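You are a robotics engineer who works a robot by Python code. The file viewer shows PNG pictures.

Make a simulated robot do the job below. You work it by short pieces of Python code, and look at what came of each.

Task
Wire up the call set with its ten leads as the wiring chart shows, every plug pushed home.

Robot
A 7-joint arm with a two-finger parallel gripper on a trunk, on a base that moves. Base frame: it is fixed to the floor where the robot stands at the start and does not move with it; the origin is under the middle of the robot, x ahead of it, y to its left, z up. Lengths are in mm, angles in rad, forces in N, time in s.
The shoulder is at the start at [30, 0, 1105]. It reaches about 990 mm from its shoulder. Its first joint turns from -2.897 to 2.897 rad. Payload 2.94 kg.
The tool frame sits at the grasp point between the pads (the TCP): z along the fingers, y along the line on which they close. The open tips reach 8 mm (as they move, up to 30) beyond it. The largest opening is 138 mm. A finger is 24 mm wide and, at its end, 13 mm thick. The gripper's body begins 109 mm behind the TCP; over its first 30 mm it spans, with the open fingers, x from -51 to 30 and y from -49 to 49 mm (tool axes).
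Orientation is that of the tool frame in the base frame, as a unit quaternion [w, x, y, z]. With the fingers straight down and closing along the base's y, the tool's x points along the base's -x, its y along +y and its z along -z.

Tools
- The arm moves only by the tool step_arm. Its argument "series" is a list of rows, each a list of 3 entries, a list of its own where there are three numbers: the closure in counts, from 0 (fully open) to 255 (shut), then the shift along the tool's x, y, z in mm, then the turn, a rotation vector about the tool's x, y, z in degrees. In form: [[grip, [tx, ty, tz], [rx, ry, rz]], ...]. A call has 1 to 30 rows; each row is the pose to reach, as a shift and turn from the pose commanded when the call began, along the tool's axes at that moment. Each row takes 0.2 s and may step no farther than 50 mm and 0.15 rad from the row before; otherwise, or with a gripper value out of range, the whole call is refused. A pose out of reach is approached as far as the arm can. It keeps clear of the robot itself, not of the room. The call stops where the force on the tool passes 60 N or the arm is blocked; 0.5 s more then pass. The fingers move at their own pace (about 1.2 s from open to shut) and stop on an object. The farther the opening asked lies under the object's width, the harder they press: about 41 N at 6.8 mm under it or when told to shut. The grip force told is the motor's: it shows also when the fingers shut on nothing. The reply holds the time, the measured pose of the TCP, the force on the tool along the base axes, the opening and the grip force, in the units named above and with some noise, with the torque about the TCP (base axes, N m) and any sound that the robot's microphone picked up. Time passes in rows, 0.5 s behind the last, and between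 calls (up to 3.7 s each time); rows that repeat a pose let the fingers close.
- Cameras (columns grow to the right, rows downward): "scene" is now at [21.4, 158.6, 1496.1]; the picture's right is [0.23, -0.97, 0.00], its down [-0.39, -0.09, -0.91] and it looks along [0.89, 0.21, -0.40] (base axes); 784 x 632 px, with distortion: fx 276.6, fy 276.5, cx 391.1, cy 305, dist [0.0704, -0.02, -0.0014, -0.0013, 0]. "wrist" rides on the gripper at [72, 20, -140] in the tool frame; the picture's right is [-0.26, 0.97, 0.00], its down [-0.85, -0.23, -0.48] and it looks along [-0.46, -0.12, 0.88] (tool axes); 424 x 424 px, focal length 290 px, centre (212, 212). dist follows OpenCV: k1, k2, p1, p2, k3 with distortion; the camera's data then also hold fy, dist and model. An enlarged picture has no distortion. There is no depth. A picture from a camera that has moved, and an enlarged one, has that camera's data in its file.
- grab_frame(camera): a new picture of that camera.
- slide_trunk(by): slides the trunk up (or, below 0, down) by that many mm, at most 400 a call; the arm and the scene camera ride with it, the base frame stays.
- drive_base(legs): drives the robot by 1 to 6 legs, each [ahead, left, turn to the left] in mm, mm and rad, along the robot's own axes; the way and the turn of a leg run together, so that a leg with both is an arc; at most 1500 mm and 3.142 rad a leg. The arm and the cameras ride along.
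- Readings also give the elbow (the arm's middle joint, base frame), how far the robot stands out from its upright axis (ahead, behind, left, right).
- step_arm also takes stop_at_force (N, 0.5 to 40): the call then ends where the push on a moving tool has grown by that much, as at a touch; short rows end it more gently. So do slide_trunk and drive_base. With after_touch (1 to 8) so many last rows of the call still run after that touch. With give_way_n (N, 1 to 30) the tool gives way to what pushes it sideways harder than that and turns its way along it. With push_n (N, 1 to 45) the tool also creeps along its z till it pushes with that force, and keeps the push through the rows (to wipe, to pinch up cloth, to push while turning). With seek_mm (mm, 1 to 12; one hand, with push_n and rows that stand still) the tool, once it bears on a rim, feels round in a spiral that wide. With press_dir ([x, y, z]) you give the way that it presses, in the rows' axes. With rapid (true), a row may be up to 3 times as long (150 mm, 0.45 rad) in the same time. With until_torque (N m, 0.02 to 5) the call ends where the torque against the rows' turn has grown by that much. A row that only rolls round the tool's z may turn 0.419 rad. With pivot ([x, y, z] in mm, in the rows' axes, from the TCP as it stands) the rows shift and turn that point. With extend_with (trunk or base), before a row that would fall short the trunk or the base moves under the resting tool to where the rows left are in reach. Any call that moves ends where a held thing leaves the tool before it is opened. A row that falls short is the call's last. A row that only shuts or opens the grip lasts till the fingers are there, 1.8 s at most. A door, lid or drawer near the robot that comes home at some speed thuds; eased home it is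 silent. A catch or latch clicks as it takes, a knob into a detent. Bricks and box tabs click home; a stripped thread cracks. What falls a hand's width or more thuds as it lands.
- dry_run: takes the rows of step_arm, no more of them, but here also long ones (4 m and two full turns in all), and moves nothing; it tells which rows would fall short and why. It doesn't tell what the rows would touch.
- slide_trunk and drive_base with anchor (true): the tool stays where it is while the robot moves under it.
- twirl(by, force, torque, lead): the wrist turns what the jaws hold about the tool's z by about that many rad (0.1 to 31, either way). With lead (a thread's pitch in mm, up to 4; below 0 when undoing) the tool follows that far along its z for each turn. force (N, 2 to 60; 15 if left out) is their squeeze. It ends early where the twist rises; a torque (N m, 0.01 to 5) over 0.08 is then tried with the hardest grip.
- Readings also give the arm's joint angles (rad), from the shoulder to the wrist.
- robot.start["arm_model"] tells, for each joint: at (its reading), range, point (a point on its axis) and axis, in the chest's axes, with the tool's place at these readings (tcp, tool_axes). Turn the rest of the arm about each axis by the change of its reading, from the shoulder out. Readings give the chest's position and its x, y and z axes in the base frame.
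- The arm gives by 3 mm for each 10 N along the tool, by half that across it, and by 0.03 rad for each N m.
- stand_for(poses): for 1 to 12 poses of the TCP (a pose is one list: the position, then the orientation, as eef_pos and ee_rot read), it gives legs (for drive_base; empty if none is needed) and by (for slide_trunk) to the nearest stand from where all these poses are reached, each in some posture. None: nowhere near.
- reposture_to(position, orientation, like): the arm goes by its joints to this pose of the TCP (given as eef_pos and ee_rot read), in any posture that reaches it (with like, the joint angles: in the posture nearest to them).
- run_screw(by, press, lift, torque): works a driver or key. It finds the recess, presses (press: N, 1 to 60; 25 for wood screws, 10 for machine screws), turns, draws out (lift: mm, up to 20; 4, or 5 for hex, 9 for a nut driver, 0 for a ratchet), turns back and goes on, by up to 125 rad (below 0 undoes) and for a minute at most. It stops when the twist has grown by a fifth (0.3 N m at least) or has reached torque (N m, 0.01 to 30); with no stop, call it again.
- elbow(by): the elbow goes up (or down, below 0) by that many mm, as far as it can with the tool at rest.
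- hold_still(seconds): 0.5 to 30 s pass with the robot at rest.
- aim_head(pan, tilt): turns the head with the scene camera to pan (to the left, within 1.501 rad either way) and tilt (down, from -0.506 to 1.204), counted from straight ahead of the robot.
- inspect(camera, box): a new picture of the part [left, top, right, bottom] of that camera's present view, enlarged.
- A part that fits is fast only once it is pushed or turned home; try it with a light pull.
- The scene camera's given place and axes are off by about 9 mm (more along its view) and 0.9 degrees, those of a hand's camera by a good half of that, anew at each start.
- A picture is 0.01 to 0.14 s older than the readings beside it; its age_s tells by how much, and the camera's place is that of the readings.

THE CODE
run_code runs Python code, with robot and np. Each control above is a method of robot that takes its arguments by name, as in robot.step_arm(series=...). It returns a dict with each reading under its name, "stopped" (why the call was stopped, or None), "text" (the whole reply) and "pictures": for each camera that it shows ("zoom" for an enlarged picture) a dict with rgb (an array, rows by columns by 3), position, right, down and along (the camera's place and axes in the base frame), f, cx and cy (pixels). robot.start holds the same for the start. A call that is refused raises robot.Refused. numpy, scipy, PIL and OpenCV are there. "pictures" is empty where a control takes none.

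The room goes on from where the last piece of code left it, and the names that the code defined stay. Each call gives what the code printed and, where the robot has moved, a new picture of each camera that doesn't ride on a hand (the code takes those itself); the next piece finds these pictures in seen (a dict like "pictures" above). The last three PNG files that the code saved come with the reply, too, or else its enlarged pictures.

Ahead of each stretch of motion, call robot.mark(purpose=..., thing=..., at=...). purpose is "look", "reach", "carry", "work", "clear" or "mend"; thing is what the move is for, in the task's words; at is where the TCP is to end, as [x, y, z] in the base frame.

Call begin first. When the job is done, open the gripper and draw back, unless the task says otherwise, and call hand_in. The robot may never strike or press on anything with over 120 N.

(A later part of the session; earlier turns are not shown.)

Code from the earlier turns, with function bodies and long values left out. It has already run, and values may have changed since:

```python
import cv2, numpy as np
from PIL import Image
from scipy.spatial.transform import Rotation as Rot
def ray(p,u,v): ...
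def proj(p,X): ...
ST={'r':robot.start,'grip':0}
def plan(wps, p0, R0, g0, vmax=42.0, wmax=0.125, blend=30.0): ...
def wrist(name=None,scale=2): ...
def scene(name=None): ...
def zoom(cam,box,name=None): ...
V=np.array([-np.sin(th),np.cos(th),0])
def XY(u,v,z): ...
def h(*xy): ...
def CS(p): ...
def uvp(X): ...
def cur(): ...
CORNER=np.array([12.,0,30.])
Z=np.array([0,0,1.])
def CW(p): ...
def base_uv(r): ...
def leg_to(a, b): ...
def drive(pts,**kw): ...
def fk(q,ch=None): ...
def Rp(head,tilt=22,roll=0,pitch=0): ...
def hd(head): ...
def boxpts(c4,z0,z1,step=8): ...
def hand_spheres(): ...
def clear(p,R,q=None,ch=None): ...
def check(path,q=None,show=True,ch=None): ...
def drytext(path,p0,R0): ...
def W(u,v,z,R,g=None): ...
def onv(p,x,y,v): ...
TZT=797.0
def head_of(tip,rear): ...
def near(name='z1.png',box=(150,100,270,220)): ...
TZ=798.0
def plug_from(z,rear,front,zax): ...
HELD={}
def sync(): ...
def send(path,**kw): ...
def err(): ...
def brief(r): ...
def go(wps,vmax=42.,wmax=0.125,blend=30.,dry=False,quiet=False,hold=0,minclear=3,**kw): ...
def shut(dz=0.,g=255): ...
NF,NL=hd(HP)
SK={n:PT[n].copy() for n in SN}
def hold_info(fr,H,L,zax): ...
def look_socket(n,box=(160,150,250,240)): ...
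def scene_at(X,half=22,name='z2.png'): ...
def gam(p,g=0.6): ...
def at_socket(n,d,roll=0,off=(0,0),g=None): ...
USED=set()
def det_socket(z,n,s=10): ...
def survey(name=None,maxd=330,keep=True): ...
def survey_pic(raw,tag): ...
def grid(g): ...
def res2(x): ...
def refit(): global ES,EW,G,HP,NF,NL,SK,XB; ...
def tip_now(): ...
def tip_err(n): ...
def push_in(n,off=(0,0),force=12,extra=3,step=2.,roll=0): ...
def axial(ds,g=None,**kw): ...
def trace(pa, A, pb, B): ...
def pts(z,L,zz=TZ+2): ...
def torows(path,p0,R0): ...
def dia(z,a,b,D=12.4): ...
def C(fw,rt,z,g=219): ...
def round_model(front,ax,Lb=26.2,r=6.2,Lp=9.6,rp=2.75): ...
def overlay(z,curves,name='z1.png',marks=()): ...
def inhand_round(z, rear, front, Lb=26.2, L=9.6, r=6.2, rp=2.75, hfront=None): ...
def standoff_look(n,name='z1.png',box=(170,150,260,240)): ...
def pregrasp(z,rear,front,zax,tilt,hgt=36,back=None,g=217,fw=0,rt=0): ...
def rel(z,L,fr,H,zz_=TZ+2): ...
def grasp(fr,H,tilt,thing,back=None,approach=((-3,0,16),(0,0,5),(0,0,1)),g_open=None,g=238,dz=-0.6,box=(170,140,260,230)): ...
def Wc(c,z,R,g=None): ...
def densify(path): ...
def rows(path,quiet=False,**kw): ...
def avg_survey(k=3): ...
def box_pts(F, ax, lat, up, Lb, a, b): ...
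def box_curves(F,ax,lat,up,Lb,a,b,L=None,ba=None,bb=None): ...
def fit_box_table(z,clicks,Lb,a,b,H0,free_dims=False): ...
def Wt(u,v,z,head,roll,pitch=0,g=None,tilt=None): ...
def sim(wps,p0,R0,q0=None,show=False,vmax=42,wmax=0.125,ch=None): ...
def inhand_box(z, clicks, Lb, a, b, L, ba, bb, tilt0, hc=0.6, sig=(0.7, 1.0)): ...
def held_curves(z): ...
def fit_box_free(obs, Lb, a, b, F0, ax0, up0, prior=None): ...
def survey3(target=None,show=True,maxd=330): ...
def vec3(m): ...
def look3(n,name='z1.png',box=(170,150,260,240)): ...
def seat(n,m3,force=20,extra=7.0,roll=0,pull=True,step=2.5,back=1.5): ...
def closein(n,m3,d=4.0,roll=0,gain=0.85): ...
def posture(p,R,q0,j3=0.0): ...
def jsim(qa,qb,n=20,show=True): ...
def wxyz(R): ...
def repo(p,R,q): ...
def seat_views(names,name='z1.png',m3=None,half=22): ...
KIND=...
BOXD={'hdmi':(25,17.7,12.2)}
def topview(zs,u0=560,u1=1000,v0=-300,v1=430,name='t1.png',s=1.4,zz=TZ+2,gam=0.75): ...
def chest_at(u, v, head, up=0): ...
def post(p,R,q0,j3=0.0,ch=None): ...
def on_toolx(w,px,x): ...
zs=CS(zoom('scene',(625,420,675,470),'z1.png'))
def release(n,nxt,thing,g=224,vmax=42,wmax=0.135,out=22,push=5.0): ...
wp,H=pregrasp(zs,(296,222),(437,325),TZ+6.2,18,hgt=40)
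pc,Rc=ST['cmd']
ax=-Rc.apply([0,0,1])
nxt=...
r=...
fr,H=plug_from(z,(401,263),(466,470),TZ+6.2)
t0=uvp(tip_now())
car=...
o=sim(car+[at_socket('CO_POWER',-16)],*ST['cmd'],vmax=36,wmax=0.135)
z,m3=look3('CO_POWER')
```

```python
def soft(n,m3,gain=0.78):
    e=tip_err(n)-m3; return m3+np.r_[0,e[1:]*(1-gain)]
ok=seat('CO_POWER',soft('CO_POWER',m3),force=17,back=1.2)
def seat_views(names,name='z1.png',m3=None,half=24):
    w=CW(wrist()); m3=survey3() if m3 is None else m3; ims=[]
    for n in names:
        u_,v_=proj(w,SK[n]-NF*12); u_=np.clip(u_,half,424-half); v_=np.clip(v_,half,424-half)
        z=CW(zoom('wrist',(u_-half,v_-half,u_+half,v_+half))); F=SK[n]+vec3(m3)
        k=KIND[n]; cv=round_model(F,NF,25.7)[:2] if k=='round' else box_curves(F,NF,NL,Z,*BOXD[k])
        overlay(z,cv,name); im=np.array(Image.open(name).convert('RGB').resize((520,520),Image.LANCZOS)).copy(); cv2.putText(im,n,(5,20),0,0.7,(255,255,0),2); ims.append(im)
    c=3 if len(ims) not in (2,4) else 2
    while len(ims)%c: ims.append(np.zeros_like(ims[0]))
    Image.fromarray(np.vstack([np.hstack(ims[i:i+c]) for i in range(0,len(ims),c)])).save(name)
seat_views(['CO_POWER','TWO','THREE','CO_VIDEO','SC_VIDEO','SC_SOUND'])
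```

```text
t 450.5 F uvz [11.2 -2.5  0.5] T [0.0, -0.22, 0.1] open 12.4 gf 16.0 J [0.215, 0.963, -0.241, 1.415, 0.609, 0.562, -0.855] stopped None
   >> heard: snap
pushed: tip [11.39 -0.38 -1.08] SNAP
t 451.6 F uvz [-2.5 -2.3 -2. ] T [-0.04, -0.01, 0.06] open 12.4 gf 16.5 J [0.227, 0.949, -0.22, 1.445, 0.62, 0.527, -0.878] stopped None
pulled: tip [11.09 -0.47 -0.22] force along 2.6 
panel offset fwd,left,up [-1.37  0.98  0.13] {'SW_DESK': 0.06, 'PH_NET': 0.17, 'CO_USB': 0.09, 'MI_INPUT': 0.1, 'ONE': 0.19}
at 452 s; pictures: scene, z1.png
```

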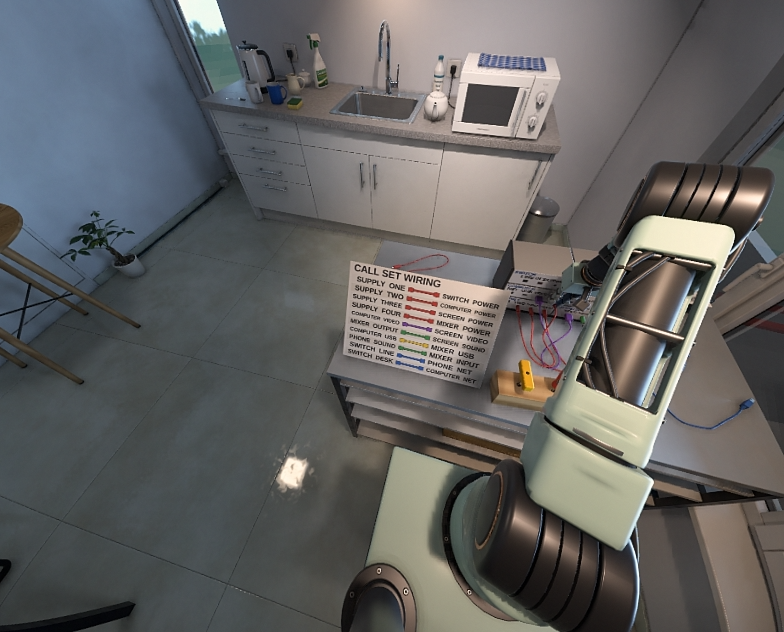

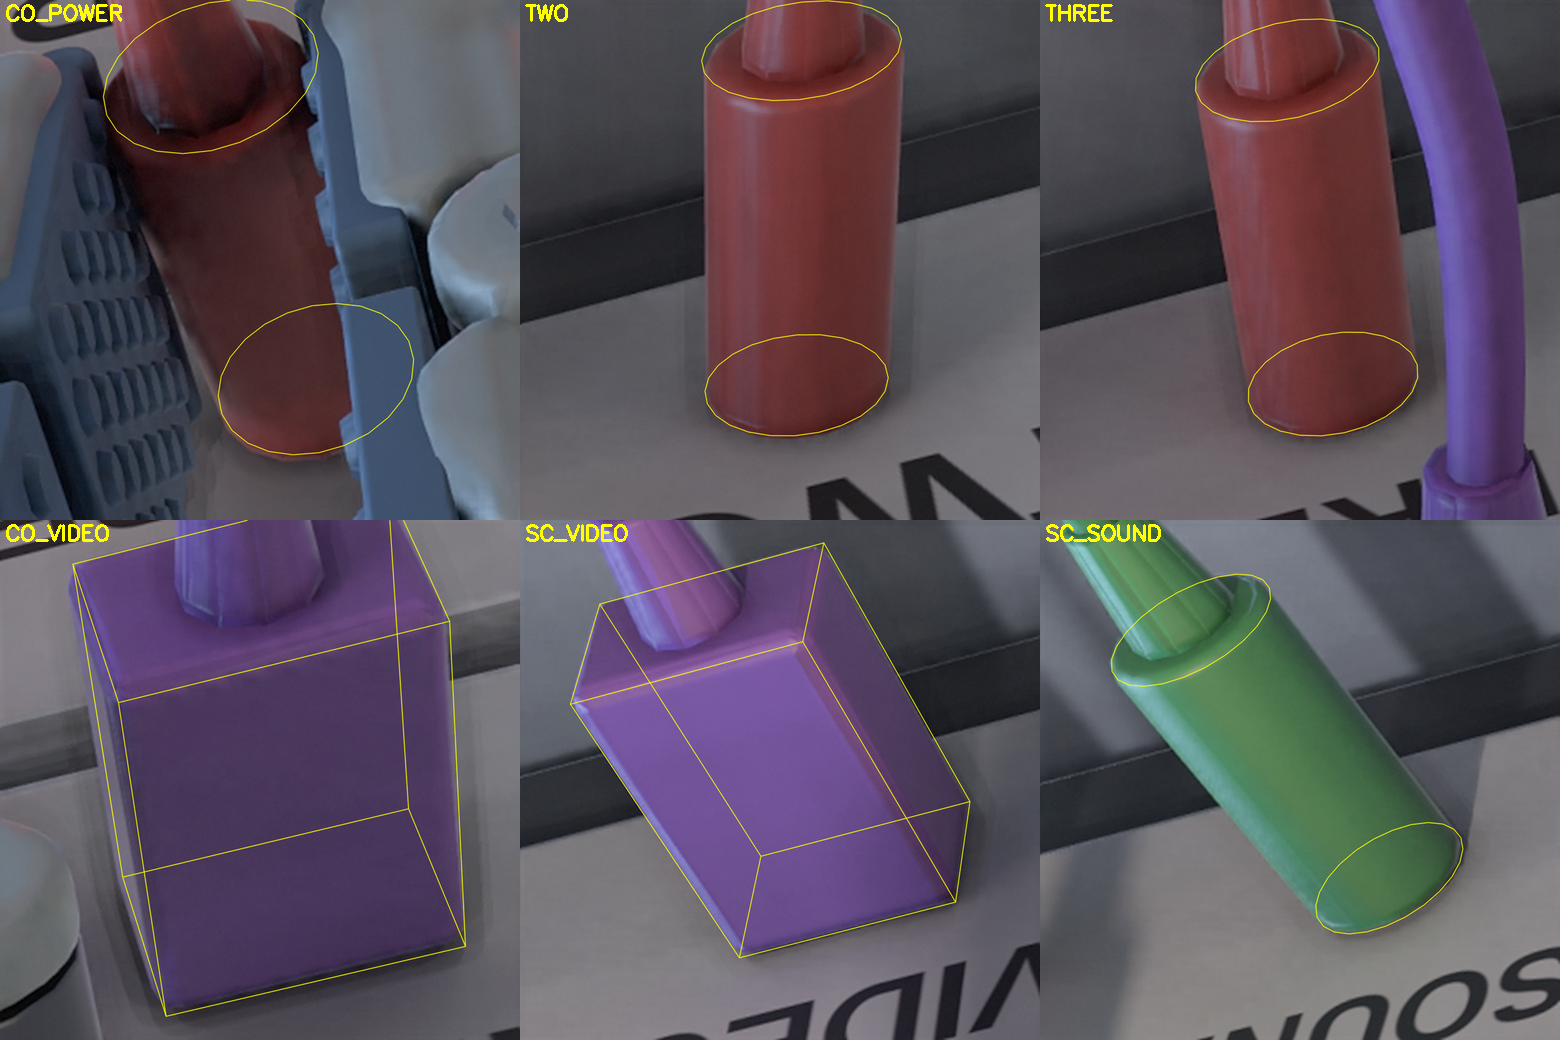

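```python
pc,Rc=ST['cmd']; ax=-Rc.apply([0,0,1])
nxt=[(pc+ax*75-NF*14,Rc,222),W(700,-190,TZ+300,Rp(165,12),217),W(790,-335,TZ+345,Rp(115,10),215)]
o=sim(nxt,pc,Rc,vmax=45,wmax=0.135); print(o)
def ride(route,q=None,n=10,hang=None):
    q=np.array(ST['r']['joint angles'] if q is None else q); a=base_uv(ST['r']); a=np.array([a[0],a[1],a[2]%360]); worst={}; tr=[]
    for b in route:
        lg=leg_to(tuple(a),b)
        for s_ in np.linspace(0,1,n):
            th=lg[2]*s_; 
            A=np.array([[np.sin(th),-(1-np.cos(th))],[1-np.cos(th),np.sin(th)]])/lg[2] if abs(lg[2])>1e-6 else np.eye(2)*s_
            d=A@np.array(lg[:2]); c,s2=np.cos(np.radians(a[2])),np.sin(np.radians(a[2])); uv=a[:2]+np.array([c*d[0]-s2*d[1],s2*d[0]+c*d[1]])
            c_=chest_at(uv[0],uv[1],a[2]+np.degrees(th)); p_,R_,_,_=fk(q,c_); R_=Rot.from_matrix(R_)
            for k,v in clear(p_,R_,q,c_).items(): worst[k]=min(worst.get(k,999),v[0])
            dt=np.hypot(max(uv[0]-989,341-uv[0],0),max(-760-uv[1],uv[1]-425,0)); worst['base-table']=min(worst.get('base-table',999),round(dt-283))
            tr.append(uvp(p_+R_.apply(CORNER if hang is None else hang))[:2].round().tolist())
        print('end',uv.round(),'tool',tr[-1]); a=np.array(b,float)
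    print(worst); return tr
route=[(1335,-740,178),(1000,-1105,92),(610,-1075,90)]
tr=ride(route,o['q'])
```

```text
{'n': 13, 'lim': 0.78, 'dq': 0.2, 'tot': 5.6, 'em': 0.0, 'cl': {}, 'q': array([-0.85,  0.36, -0.93,  1.79,  0.15,  1.06,  1.03]), 'elbow': array([1137., -421., 1555.])}
end [1335. -740.] tool [842.0, -728.0]
end [ 1000. -1105.] tool [977.0, -613.0]
end [  610. -1075.] tool [604.0, -582.0]
{'chart': 103, 'stack': 235, 'block': 325, 'red': 246, 'yel': 252, 'printer': 691, 'window': 742, 'table': 371, 'base-table': 14}
at 452 s; pictures: none, as the robot has not moved
```

```python
r=release('CO_POWER',nxt,'last red lead and yellow lead, at the left end of the table',vmax=45)
robot.mark(purpose='reach',thing='last red lead, at the left end of the table',at=list(XY(604,-582,1170)))
r=drive(route); sync(); wrist('w1.png');
```

```text
rows 20 clear {'stack': (8, 'finger', 0)} limit margin 0.78 ikerr 0.000 q end [-0.84  0.36 -0.93  1.79  0.15  1.06  1.03] elbow [1136.7 -420.9 1555.4]
t 456.7 F uvz [-1.2  0.  -0.5] T [0.01, -0.01, -0.01] open 20.6 gf 0.1 J [-0.831, 0.346, -0.911, 1.787, 0.136, 1.058, 1.037] stopped None
(array([2.1, 1.9, 1.7]), array([-0.15, -0.01,  0.05]))
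t 469.2 F uvz [ 1.  -0.2  0.2] T [-0.03, 0.04, 0.03] open 20.6 gf 0.1 J [-0.829, 0.346, -0.911, 1.787, 0.136, 1.059, 1.035] stopped None
   >> cut short: leg 2
[  603.9 -1056.3    89. ] [543.0, 283.0, 283.0, 283.0]
at 469 s; pictures: scene, w1.png
```

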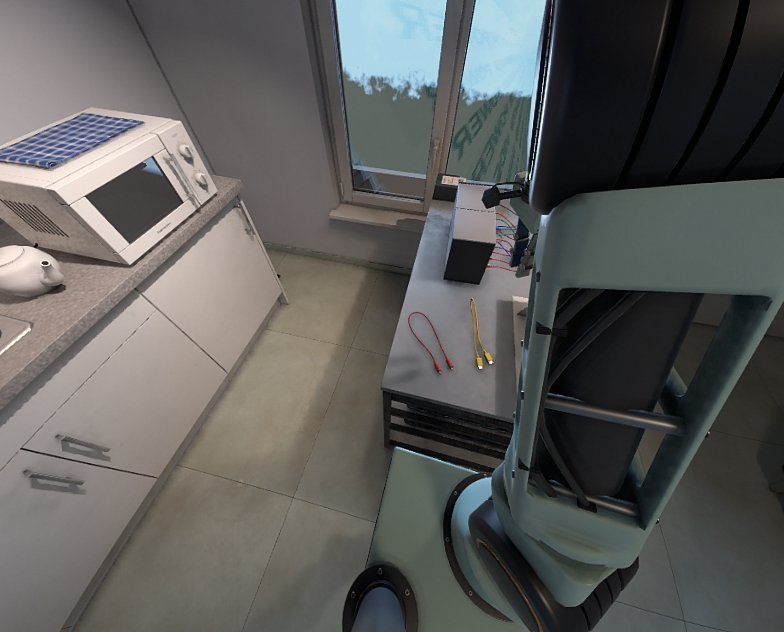

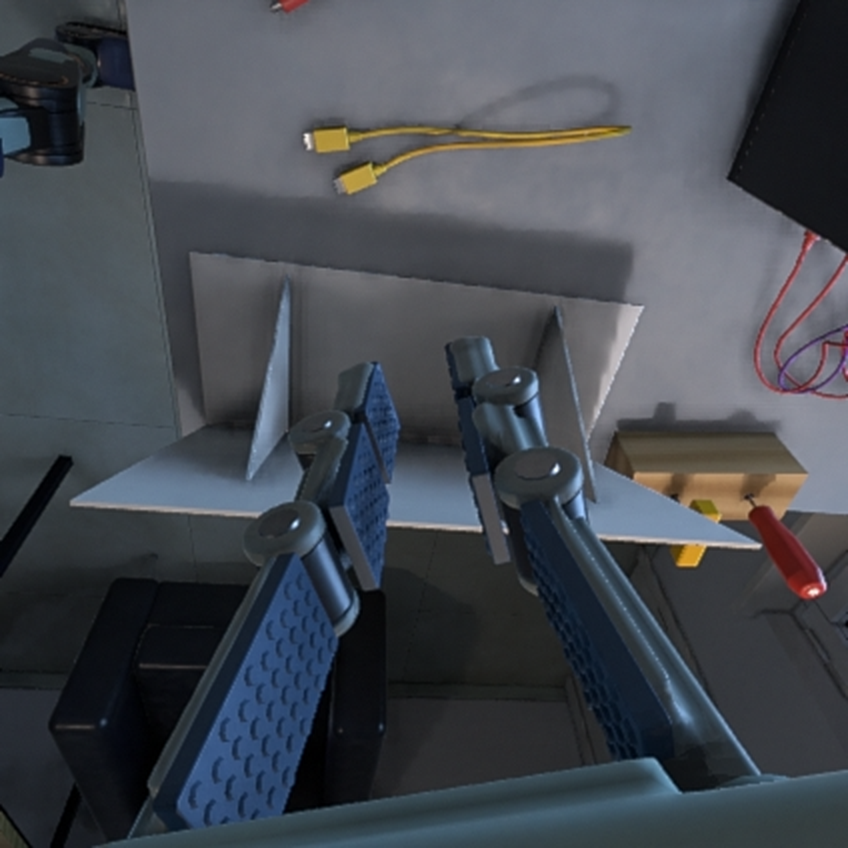

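```python
print(r['text'][-420:])
z=near('z1.png',box=(135,35,225,125)); zs=CS(zoom('scene',(395,280,515,400),'z2.png'))
w=CW(wrist()); topview(w,330,800,-780,-250,'t1.png',1.8)
```

```text
rip_force: 0.1
joint angles: [-0.829, 0.346, -0.911, 1.787, 0.136, 1.059, 1.035]
elbow: [805.3, -672.6, 1558.3]
trunk travel left (down, up): [-445.0, 8.0]
robot x, y, heading: [932.9, -781.2, 1.907]
stands out: [543.0, 283.0, 283.0, 283.0]
chest position: [932.6, -783.1, 1224.9]
chest axes: [[-0.3314, 0.9435, 0.0002], [-0.9435, -0.3314, 0.0002], [0.0003, -0.0001, 1.0]]
head pan, tilt: [0.251, 0.902]
cut short: leg 2
at 469 s; pictures: z1.png, z2.png, t1.png
```

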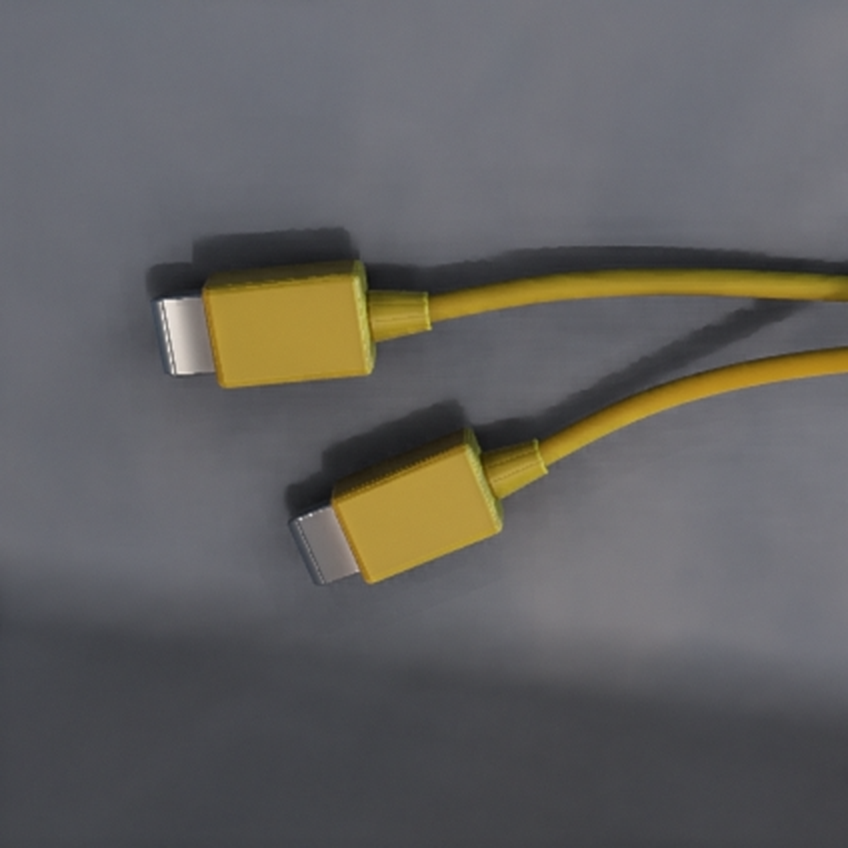

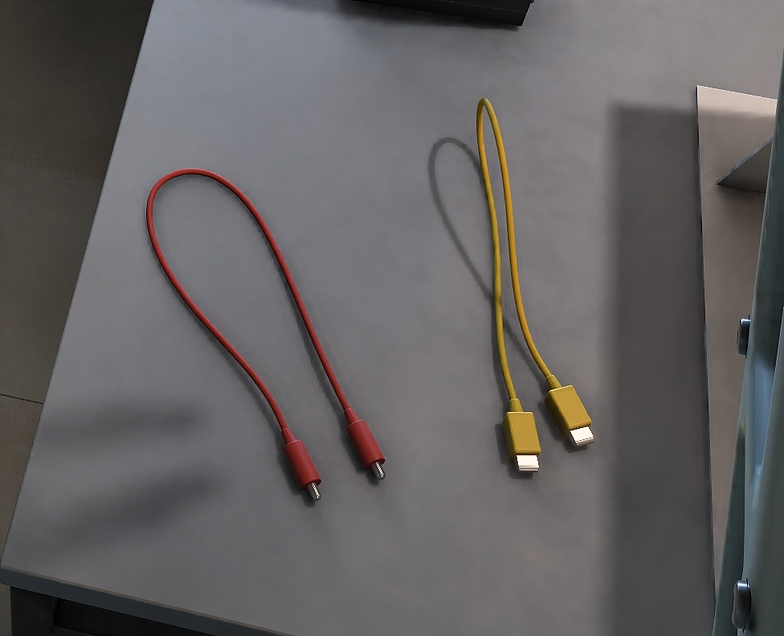

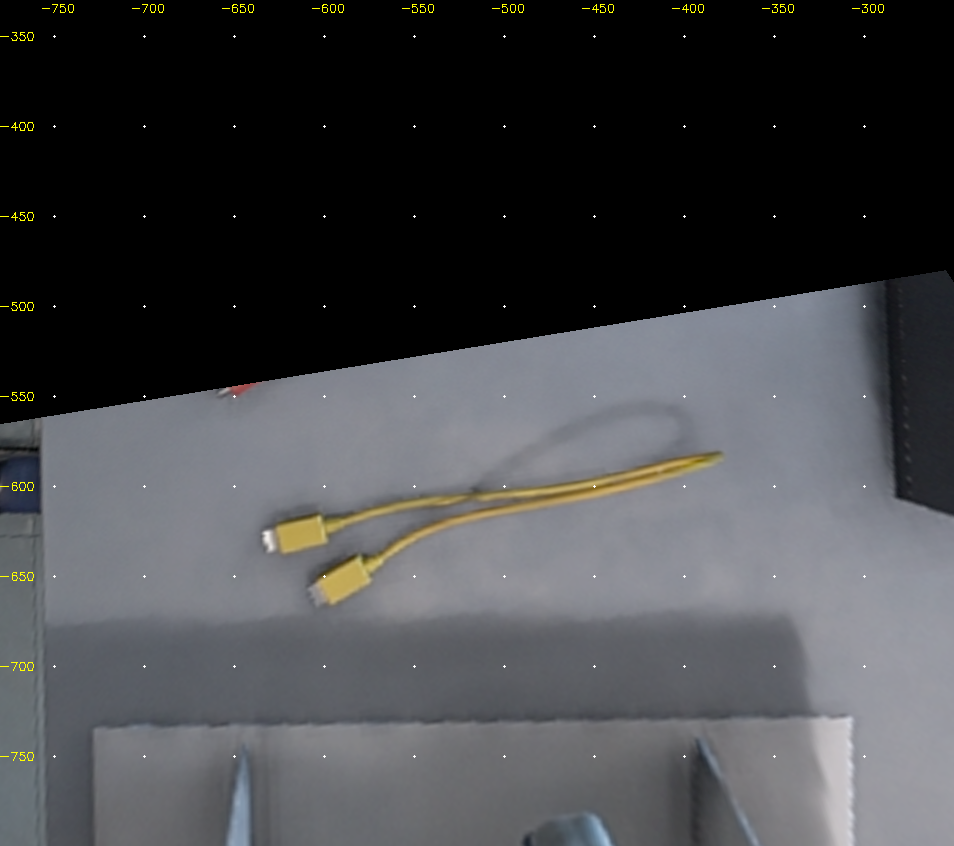

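```python
cl={'rtr':(468,447),'rtl':(499,526),'ftr':(333,501),'ftl':(368,584),'rbr':(466,428)}
fr,H,mb=fit_box_table(z,cl,25,15.5,10,298,True)
wp=Wc(fr-hd(H)[0]*27,TZT+42,Rp(H,20),208)
wps=[W(630,-570,TZ+200,Rp(-35,17),210),wp]
o=sim(wps+[(wp[0]-Z*42,wp[1],None)],*ST['cmd']); print(o)
if o['lim']>0.15 and min([99]+[v[0] for v in o['cl'].values()])>20:
    robot.mark(purpose='reach',thing='yellow plug',at=list(wp[0]))
    go(wps,wmax=0.135,hold=1); z=near(box=(140,90,280,230))
```

```text
front [ 656.9 -599.1  803.5] head 300.0 dz -0.0 dims [24.8 14.2 11. ] rms 1.2
{'n': 15, 'lim': 0.76, 'dq': 0.1, 'tot': 3.6, 'em': 0.0, 'cl': {}, 'q': array([-0.56,  1.26, -0.79,  1.57,  0.75,  0.98,  2.14]), 'elbow': array([ 442., -716., 1311.])}
rows 14 clear {'table': (68, 'finger', 12)} limit margin 0.76 ikerr 0.000 q end [-0.59  1.18 -0.83  1.61  0.71  1.03  2.13] elbow [ 438.5 -727.2 1339.1]
t 472.6 F uvz [ 0.3 -0.3 -0.2] T [0.03, -0.01, 0.03] open 25.2 gf 0.1 J [-0.588, 1.182, -0.822, 1.614, 0.703, 1.026, 2.133] stopped None
at 473 s; pictures: scene, z1.png
```

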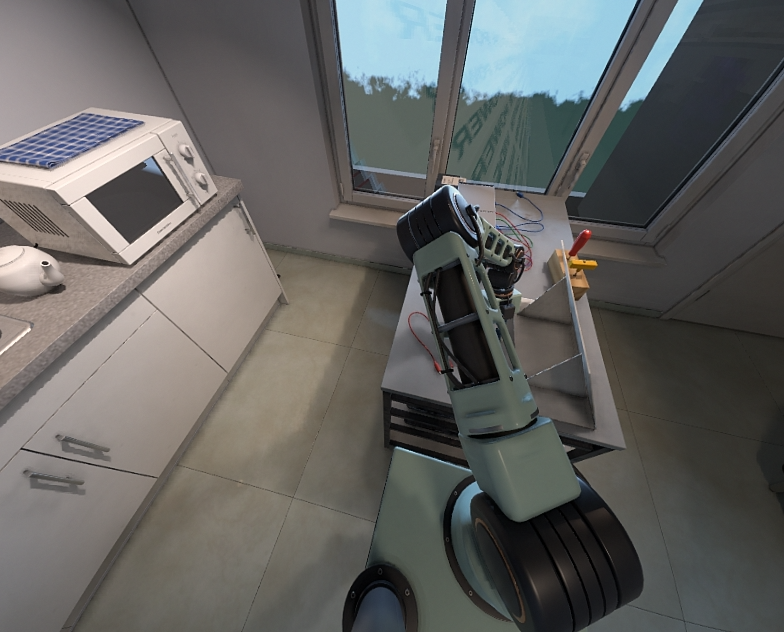

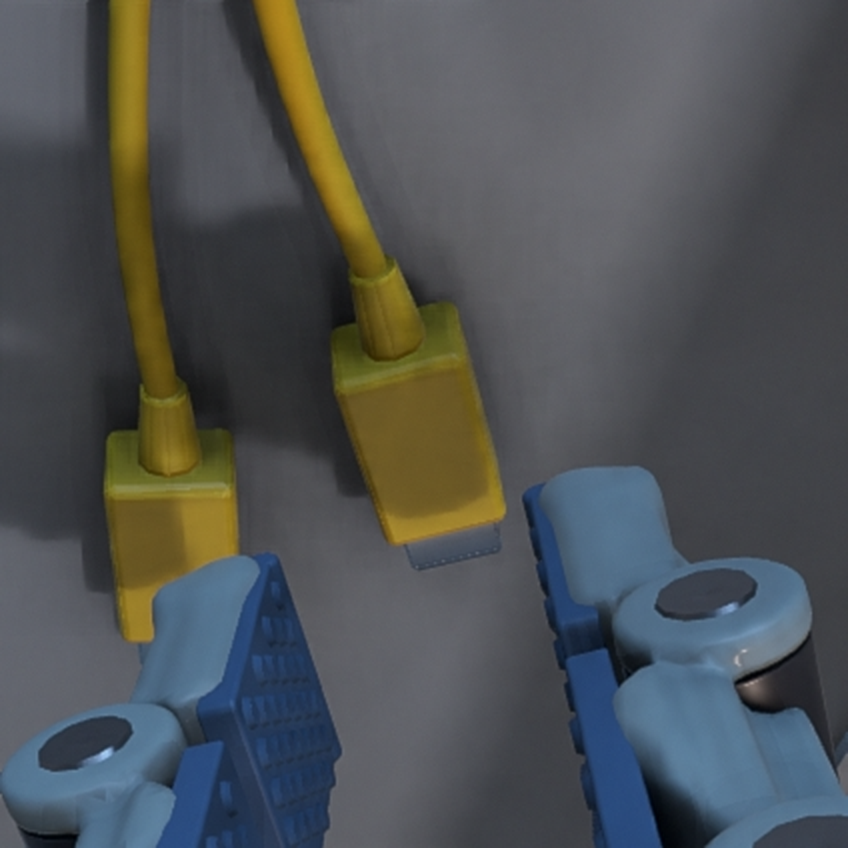

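```python
cl={'rtr':(333,397),'rtl':(470,364),'ftr':(391,547),'ftl':(508,518),'rbr':(331,328),'rbl':(457,300)}
fr,H,mb=fit_box_table(z,cl,25,15.5,11.5,300,True)
mf=fit_box_free([(z,{k:h(*v) for k,v in cl.items()})],*mb[4:],fr,hd(H)[0],Z)
rel(z,[(237,497),(238,600),(234,430)],fr,H,TZ+10); rel(z,[(175,385),(150,250)],fr,H,TZ+6)
overlay(z,box_curves(*mb,10,12.2,4.6),'z2.png')
```

```text
front [ 658.9 -598.9  804.5] head 299.5 dz -0.0 dims [24.  15.5 13. ] rms 1.5
front [ 658.9 -598.6  804.6] ax [ 0.5  -0.87 -0.01] up [-0.01 -0.01  1.  ] rms 0.8
[(-10.9, 23.9), (5.5, 29.0), (-20.7, 21.1)] (fwd,right)
[(-26.0, 26.5), (-43.9, 23.1)] (fwd,right)
at 473 s; pictures: z2.png
```

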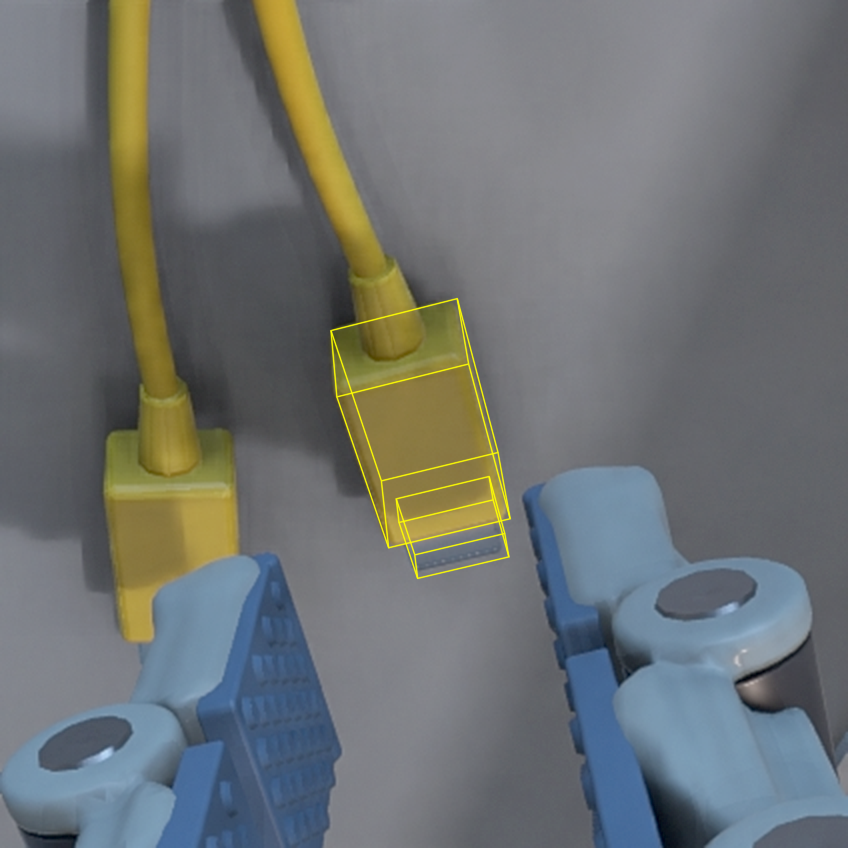

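```python
BOXD['usb']=(24.7,15.6,12.2)
fr,H,mb=fit_box_table(z,cl,24.7,15.6,12.2,300)
z=grasp(fr+hd(H)[1]*0.8,H,20,'yellow plug',back=24.6,approach=((-1,0,20),(0,0,8),(0,0,2)),g_open=216,g=255,dz=-0.3)
```

```text
front [ 659.3 -599.8  804. ] head 299.4 dz -0.1 dims [24.7 15.6 12.2] rms 2.2
t 474.9 F uvz [ 1.1 -0.2  2.4] T [-0.02, -0.03, -0.01] open 15.6 gf 41.2 J [-0.555, 1.255, -0.778, 1.581, 0.74, 0.977, 2.143] stopped None
   >> mean force: [0.73, 1.03, 1.81]
corner [ 646.3 -576.3  797. ] want [ 647.9 -577.9  796.7] (array([-1. ,  1.3, -0.2]), array([ 0.1 , -0.16,  0.06]))
at 475 s; pictures: scene, z1.png
```

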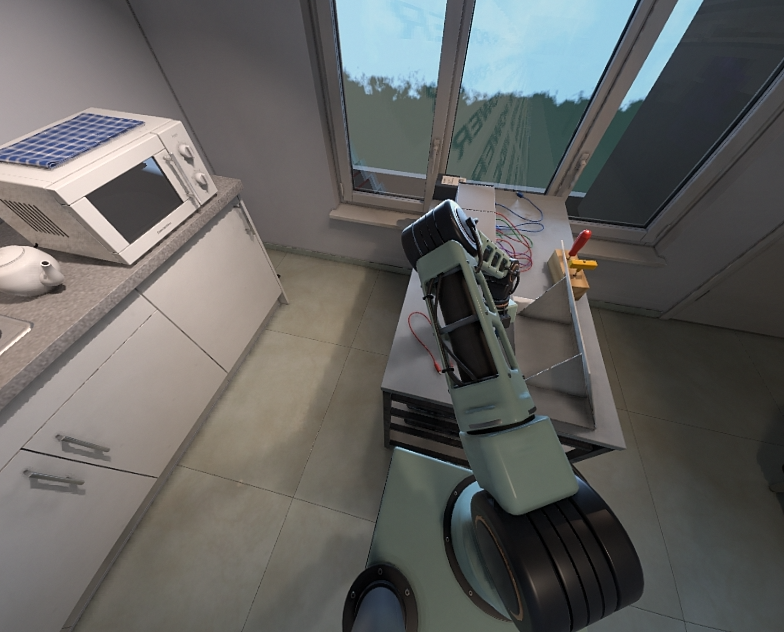

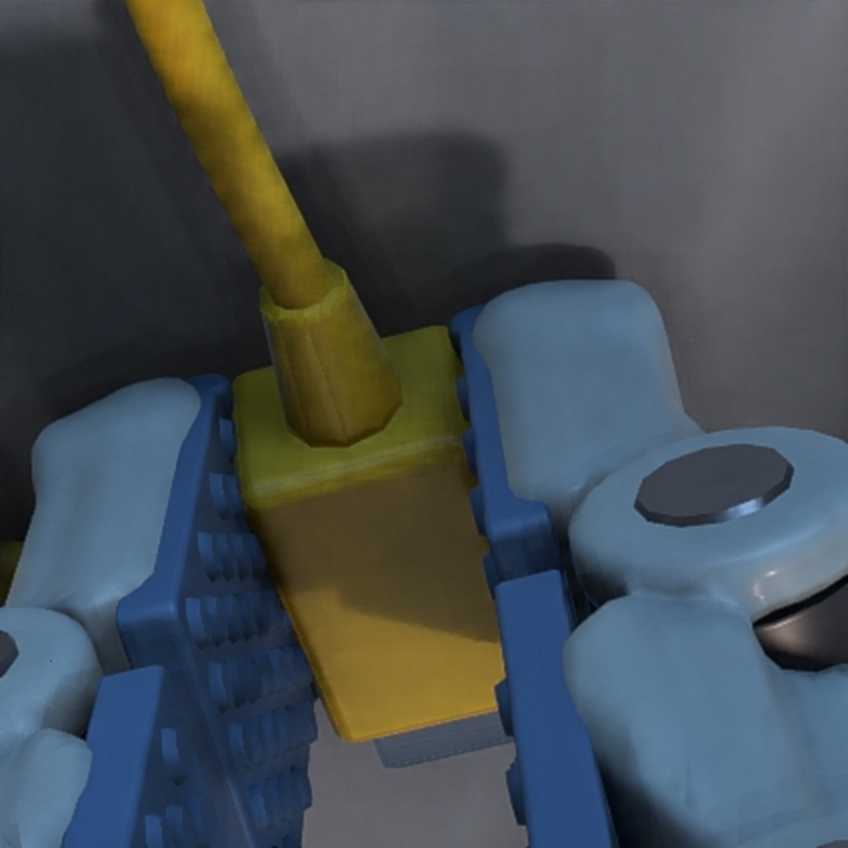

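```python
inhand_box(z,{'rbr':(231,376),'rbl':(452,321),'rtr':(242,512),'rtl':(478,456),'ftr':(341,747)},24.7,15.6,12.2,9.5,12.4,4.7,20,hc=-0.5,sig=(0.5,1.0))
overlay(z,held_curves(z),'z2.png'); sync(); t0=uvp(tip_now()); b0=base_uv(ST['r']); print(t0,b0)
fwd=np.array([np.cos(np.radians(b0[2])),np.sin(np.radians(b0[2]))]); tt=b0[:2]+fwd*735
lift=[Wt(t0[0]-6,t0[1]+10,TZ+70,H-360+4,0),Wt(665,-500,TZ+330,10,0,8),Wt(635,-380,TZ+540,70,0,20),Wt(tt[0],tt[1],TZ+600,b0[2],0,25)]
o=sim(lift,*ST['cmd'],show=5,vmax=32); print(o)
pe,Re,_=lift[-1]; hang=Re.inv().apply(pe+Re.apply(HELD['tip'])-hd(b0[2])[0]*75-pe)
route=[(960,-1090,119),(1215,-985,141),(1325,-720,163),(1350,-330,180),(1400,-60,180)]
tr=ride(route,o['q'],hang=hang); print(tr[::3])
```

```text
front in tool [-13.99   0.15  33.15] tilt 21.2 corner behind front 25.4, above bottom -0.4 res [-0.7  1.5  1.6  0.7 -0.7 -0.4  0.2 -1.3 -0.8 -0.3  0.2  1.2  0.5]
[ 663.5 -606.8  802.9] [  603.8 -1056.2    89. ]
0 [-0.57  1.24 -0.79  1.57  0.72  1.    2.14] elbow [ 442. -718. 1321.] wrist [ 597. -493. 1100.]
5 [-0.74  1.   -0.92  1.61  0.43  1.08  1.89] elbow [ 416. -774. 1401.] wrist [ 539. -490. 1234.]
10 [-0.9   0.73 -1.01  1.64  0.12  1.03  1.48] elbow [ 424. -844. 1480.] wrist [ 499. -522. 1361.]
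15 [-1.    0.45 -1.03  1.66 -0.13  0.86  1.05] elbow [ 477. -909. 1543.] wrist [ 506. -567. 1467.]
20 [-0.78  0.23 -0.83  1.53 -0.04  0.74  0.31] elbow [ 549. -934. 1570.] wrist [ 569. -583. 1563.]
{'n': 24, 'lim': 0.82, 'dq': 0.23, 'tot': 7.3, 'em': 0.0, 'cl': {}, 'q': array([-0.49,  0.28, -0.65,  1.35,  0.31,  0.77, -0.2 ]), 'elbow': array([ 564., -907., 1564.])}
end [  960. -1090.] tool [642.0, -512.0]
end [1215. -985.] tool [703.0, -568.0]
end [1325. -720.] tool [694.0, -525.0]
end [1350. -330.] tool [690.0, -328.0]
end [1400.  -60.] tool [740.0, -58.0]
{'chart': 342, 'stack': 406, 'block': 548, 'red': 426, 'yel': 484, 'printer': 626, 'window': 436, 'table': 508, 'base-table': 13}
[[617.0, -396.0], [619.0, -436.0], [627.0, -475.0], [642.0, -512.0], [654.0, -526.0], [673.0, -546.0], [696.0, -563.0], [703.0, -563.0], [701.0, -549.0], [698.0, -534.0], [694.0, -525.0], [700.0, -459.0], [698.0, -393.0], [690.0, -328.0], [701.0, -268.0], [718.0, -178.0], [734.0, -88.0]]
at 475 s; pictures: z2.png
```

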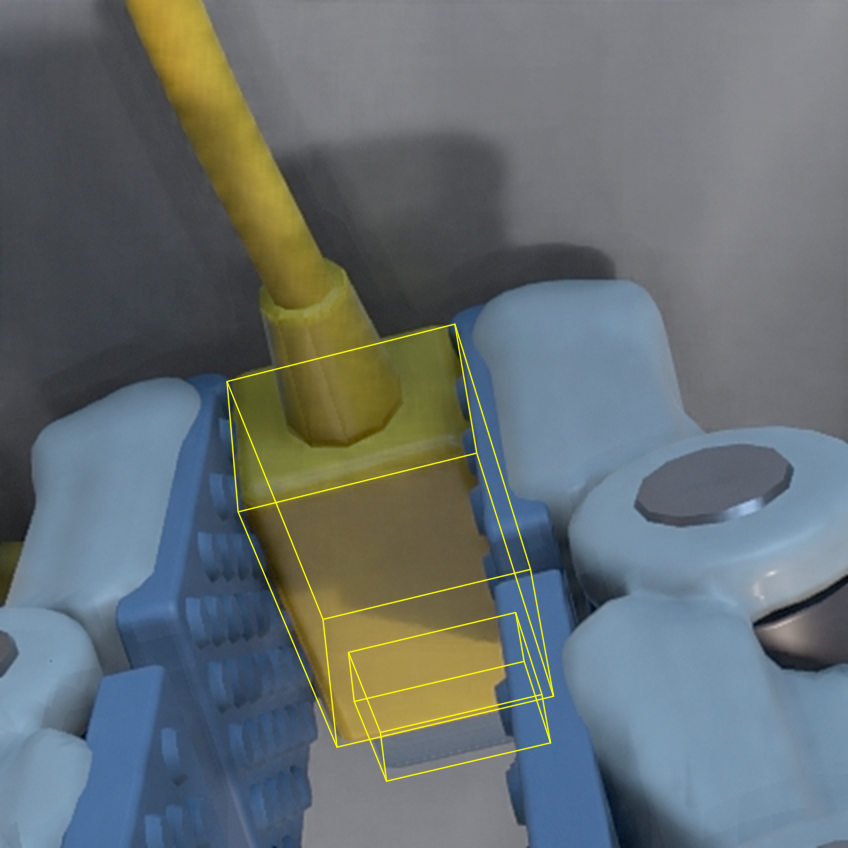

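```python
tt=b0[:2]+fwd*700
lift=[Wt(t0[0]-6,t0[1]+10,TZ+70,H-360+4,0),Wt(660,-510,TZ+330,10,0,8),Wt(632,-410,TZ+540,70,0,18),Wt(tt[0],tt[1],TZ+595,b0[2],0,22)]
o=sim(lift,*ST['cmd'],vmax=32); print(o)
robot.mark(purpose='carry',thing='yellow lead, lifted for the way to COMPUTER USB',at=list(lift[-1][0]))
go(lift,vmax=32); wrist('w1.png');
```

```text
{'n': 24, 'lim': 0.82, 'dq': 0.24, 'tot': 7.4, 'em': 0.0, 'cl': {}, 'q': array([-0.64,  0.22, -0.79,  1.43,  0.28,  0.82, -0.19]), 'elbow': array([ 564., -931., 1572.])}
rows 24 clear {'table': (41, 'finger', 0)} limit margin 0.82 ikerr 0.000 q end [-0.64  0.22 -0.79  1.43  0.28  0.82 -0.19] elbow [ 563.6 -931.4 1571.7]
t 480.2 F uvz [-0.1  0.1 -0.1] T [0.11, 0.03, -0.01] open 15.6 gf 41.3 J [-0.67, 0.199, -0.808, 1.443, 0.269, 0.803, -0.178] stopped None
at 480 s; pictures: scene, w1.png
```

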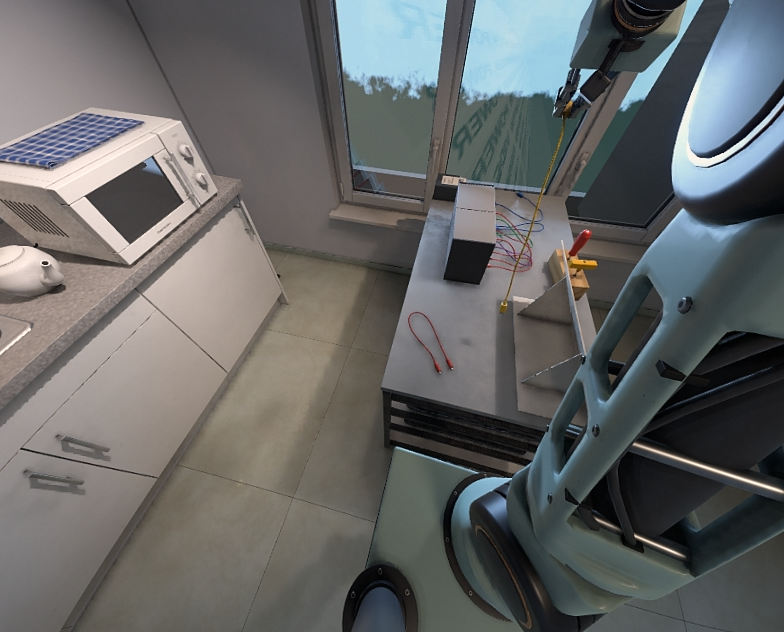

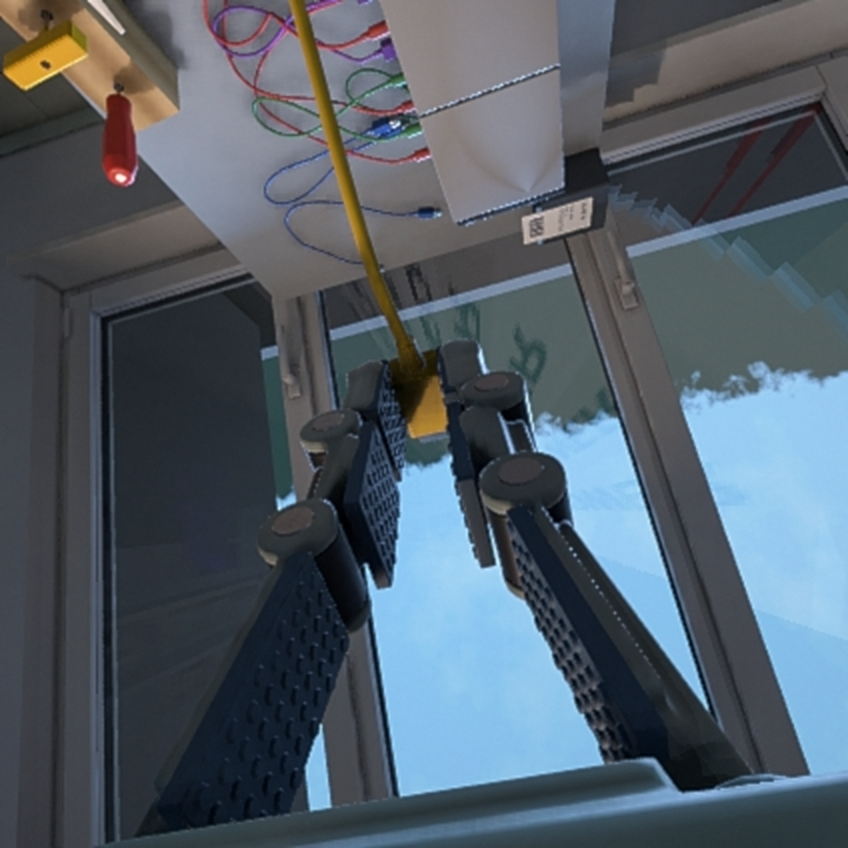

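```python
s=CS(scene('s1.png')); zs=CS(zoom('scene',(480,275,540,335),'z1.png'))
```

```text
at 485 s; pictures: s1.png, z1.png
```

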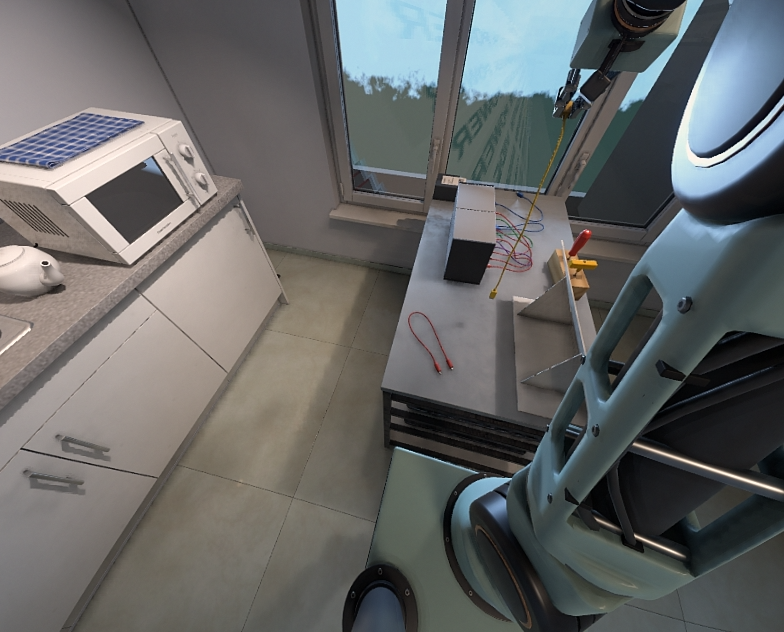

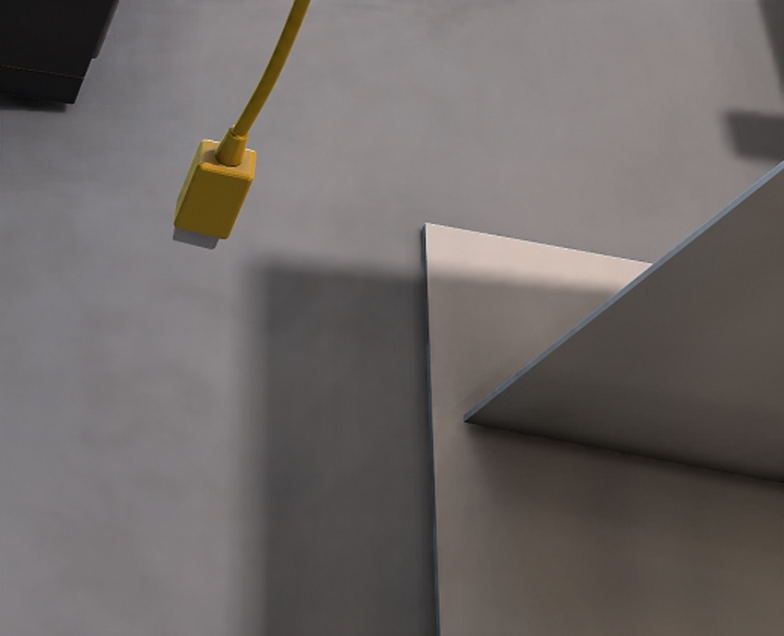

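```python
cB={'rtr':(200,164),'rtl':(255,176),'ftr':(175,226),'ftl':(227,240),'rbr':(202,139),'rbl':(257,151)}
o_,d_=ray(zs,195,242)
for hh in (80,100,120,140): print(hh,uvp(o_+d_*((TZ+hh-o_[2])/d_[2])))
X0=o_+d_*((TZ+110-o_[2])/d_[2]); mB=fit_box_free([(zs,cB)],24.7,15.6,12.2,X0,-Z,-V); print(uvp(tip_now()))
p,R=cur(); hang=R.inv().apply(X0-p)
route=[(960,-1090,119),(1205,-980,142),(1300,-720,164),(1320,-330,180),(1400,-60,180)]
tr=ride(route,hang=hang); print(tr[::3])
```

```text
80 [ 635.9 -409.   878. ]
100 [ 630.7 -427.5  898. ]
120 [ 625.5 -446.   918. ]
140 [ 620.3 -464.5  938. ]
front [ 628.5 -432.6  913.4] ax [-0.02 -0.15 -0.99] up [-0.07 -0.99  0.15] rms 0.5
[ 616.6 -359.9 1395.5]
end [  960. -1090.] tool [671.0, -542.0]
end [1205. -980.] tool [725.0, -589.0]
end [1300. -720.] tool [708.0, -537.0]
end [1320. -330.] tool [701.0, -317.0]
end [1400.  -60.] tool [781.0, -47.0]
{'chart': 339, 'stack': 407, 'block': 542, 'red': 426, 'yel': 479, 'printer': 640, 'window': 438, 'table': 511, 'base-table': 9}
[[627.0, -438.0], [636.0, -475.0], [650.0, -510.0], [671.0, -542.0], [681.0, -555.0], [699.0, -571.0], [718.0, -585.0], [724.0, -583.0], [720.0, -565.0], [714.0, -548.0], [708.0, -537.0], [713.0, -464.0], [710.0, -390.0], [701.0, -317.0], [719.0, -257.0], [745.0, -167.0], [772.0, -77.0]]
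at 485 s; pictures: none, as the robot has not moved
```

```python
route=[(965,-1092,124),(1215,-990,151),(1303,-720,172),(1305,-330,180),(1400,-60,180)]
tr=ride(route,hang=hang); print(tr[::3])
robot.mark(purpose='carry',thing='yellow lead, round the table to COMPUTER USB',at=list(XY(700,-55,1395)))
r=drive(route[:3]); sync(); print(uvp(tip_now())); print(r['text'][-60:])
```

```text
end [  965. -1092.] tool [629.0, -572.0]
end [1215. -990.] tool [680.0, -679.0]
end [1303. -720.] tool [692.0, -621.0]
end [1305. -330.] tool [686.0, -317.0]
end [1400.  -60.] tool [781.0, -47.0]
{'chart': 345, 'stack': 405, 'block': 534, 'red': 426, 'yel': 470, 'printer': 640, 'window': 438, 'table': 511, 'base-table': 13}
[[627.0, -438.0], [619.0, -482.0], [620.0, -528.0], [629.0, -572.0], [636.0, -597.0], [651.0, -634.0], [672.0, -668.0], [682.0, -673.0], [688.0, -654.0], [691.0, -634.0], [692.0, -621.0], [695.0, -520.0], [693.0, -419.0], [686.0, -317.0], [707.0, -257.0], [739.0, -167.0], [770.0, -77.0]]
t 493.8 F uvz [-0.3 -0.1 -0.8] T [-0.01, -0.03, 0.03] open 15.6 gf 41.0 J [-0.67, 0.197, -0.808, 1.445, 0.267, 0.803, -0.178] stopped None
[1292.5 -722.7 -188.3] [683.0, 283.0, 283.0, 283.0]
[ 602.3 -623.1 1395.8]
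002], [0.0001, -0.0002, 1.0]]
head pan, tilt: [0.251, 0.902]
at 494 s; pictures: scene
```

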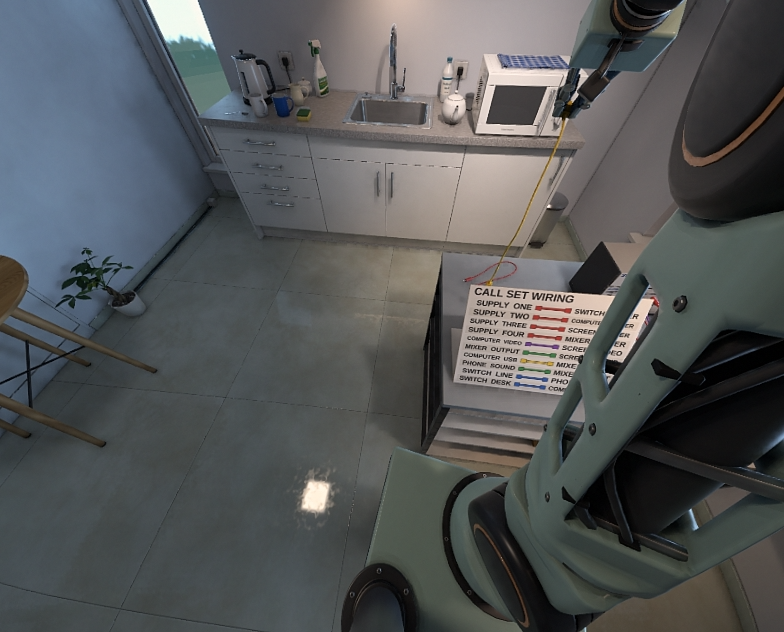

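```python
tr=ride(route[3:],hang=hang)
r=drive(route[3:]); sync(); print(uvp(tip_now())); zs=CS(zoom('scene',(420,230,620,430),'z1.png'))
```

```text
end [1305. -330.] tool [685.0, -318.0]
end [1400.  -60.] tool [780.0, -48.0]
{'chart': 345, 'stack': 405, 'block': 534, 'red': 426, 'yel': 470, 'printer': 640, 'window': 439, 'table': 511, 'base-table': 20}
t 502.1 F uvz [ 0.1 -0.  -0.9] T [-0.03, -0.01, -0.01] open 15.6 gf 40.7 J [-0.67, 0.197, -0.808, 1.445, 0.269, 0.803, -0.178] stopped None
[1396.1  -68.4 -179.4] [684.0, 283.0, 283.0, 283.0]
[ 697.9  -68.9 1395.5]
at 503 s; pictures: scene, z1.png
```

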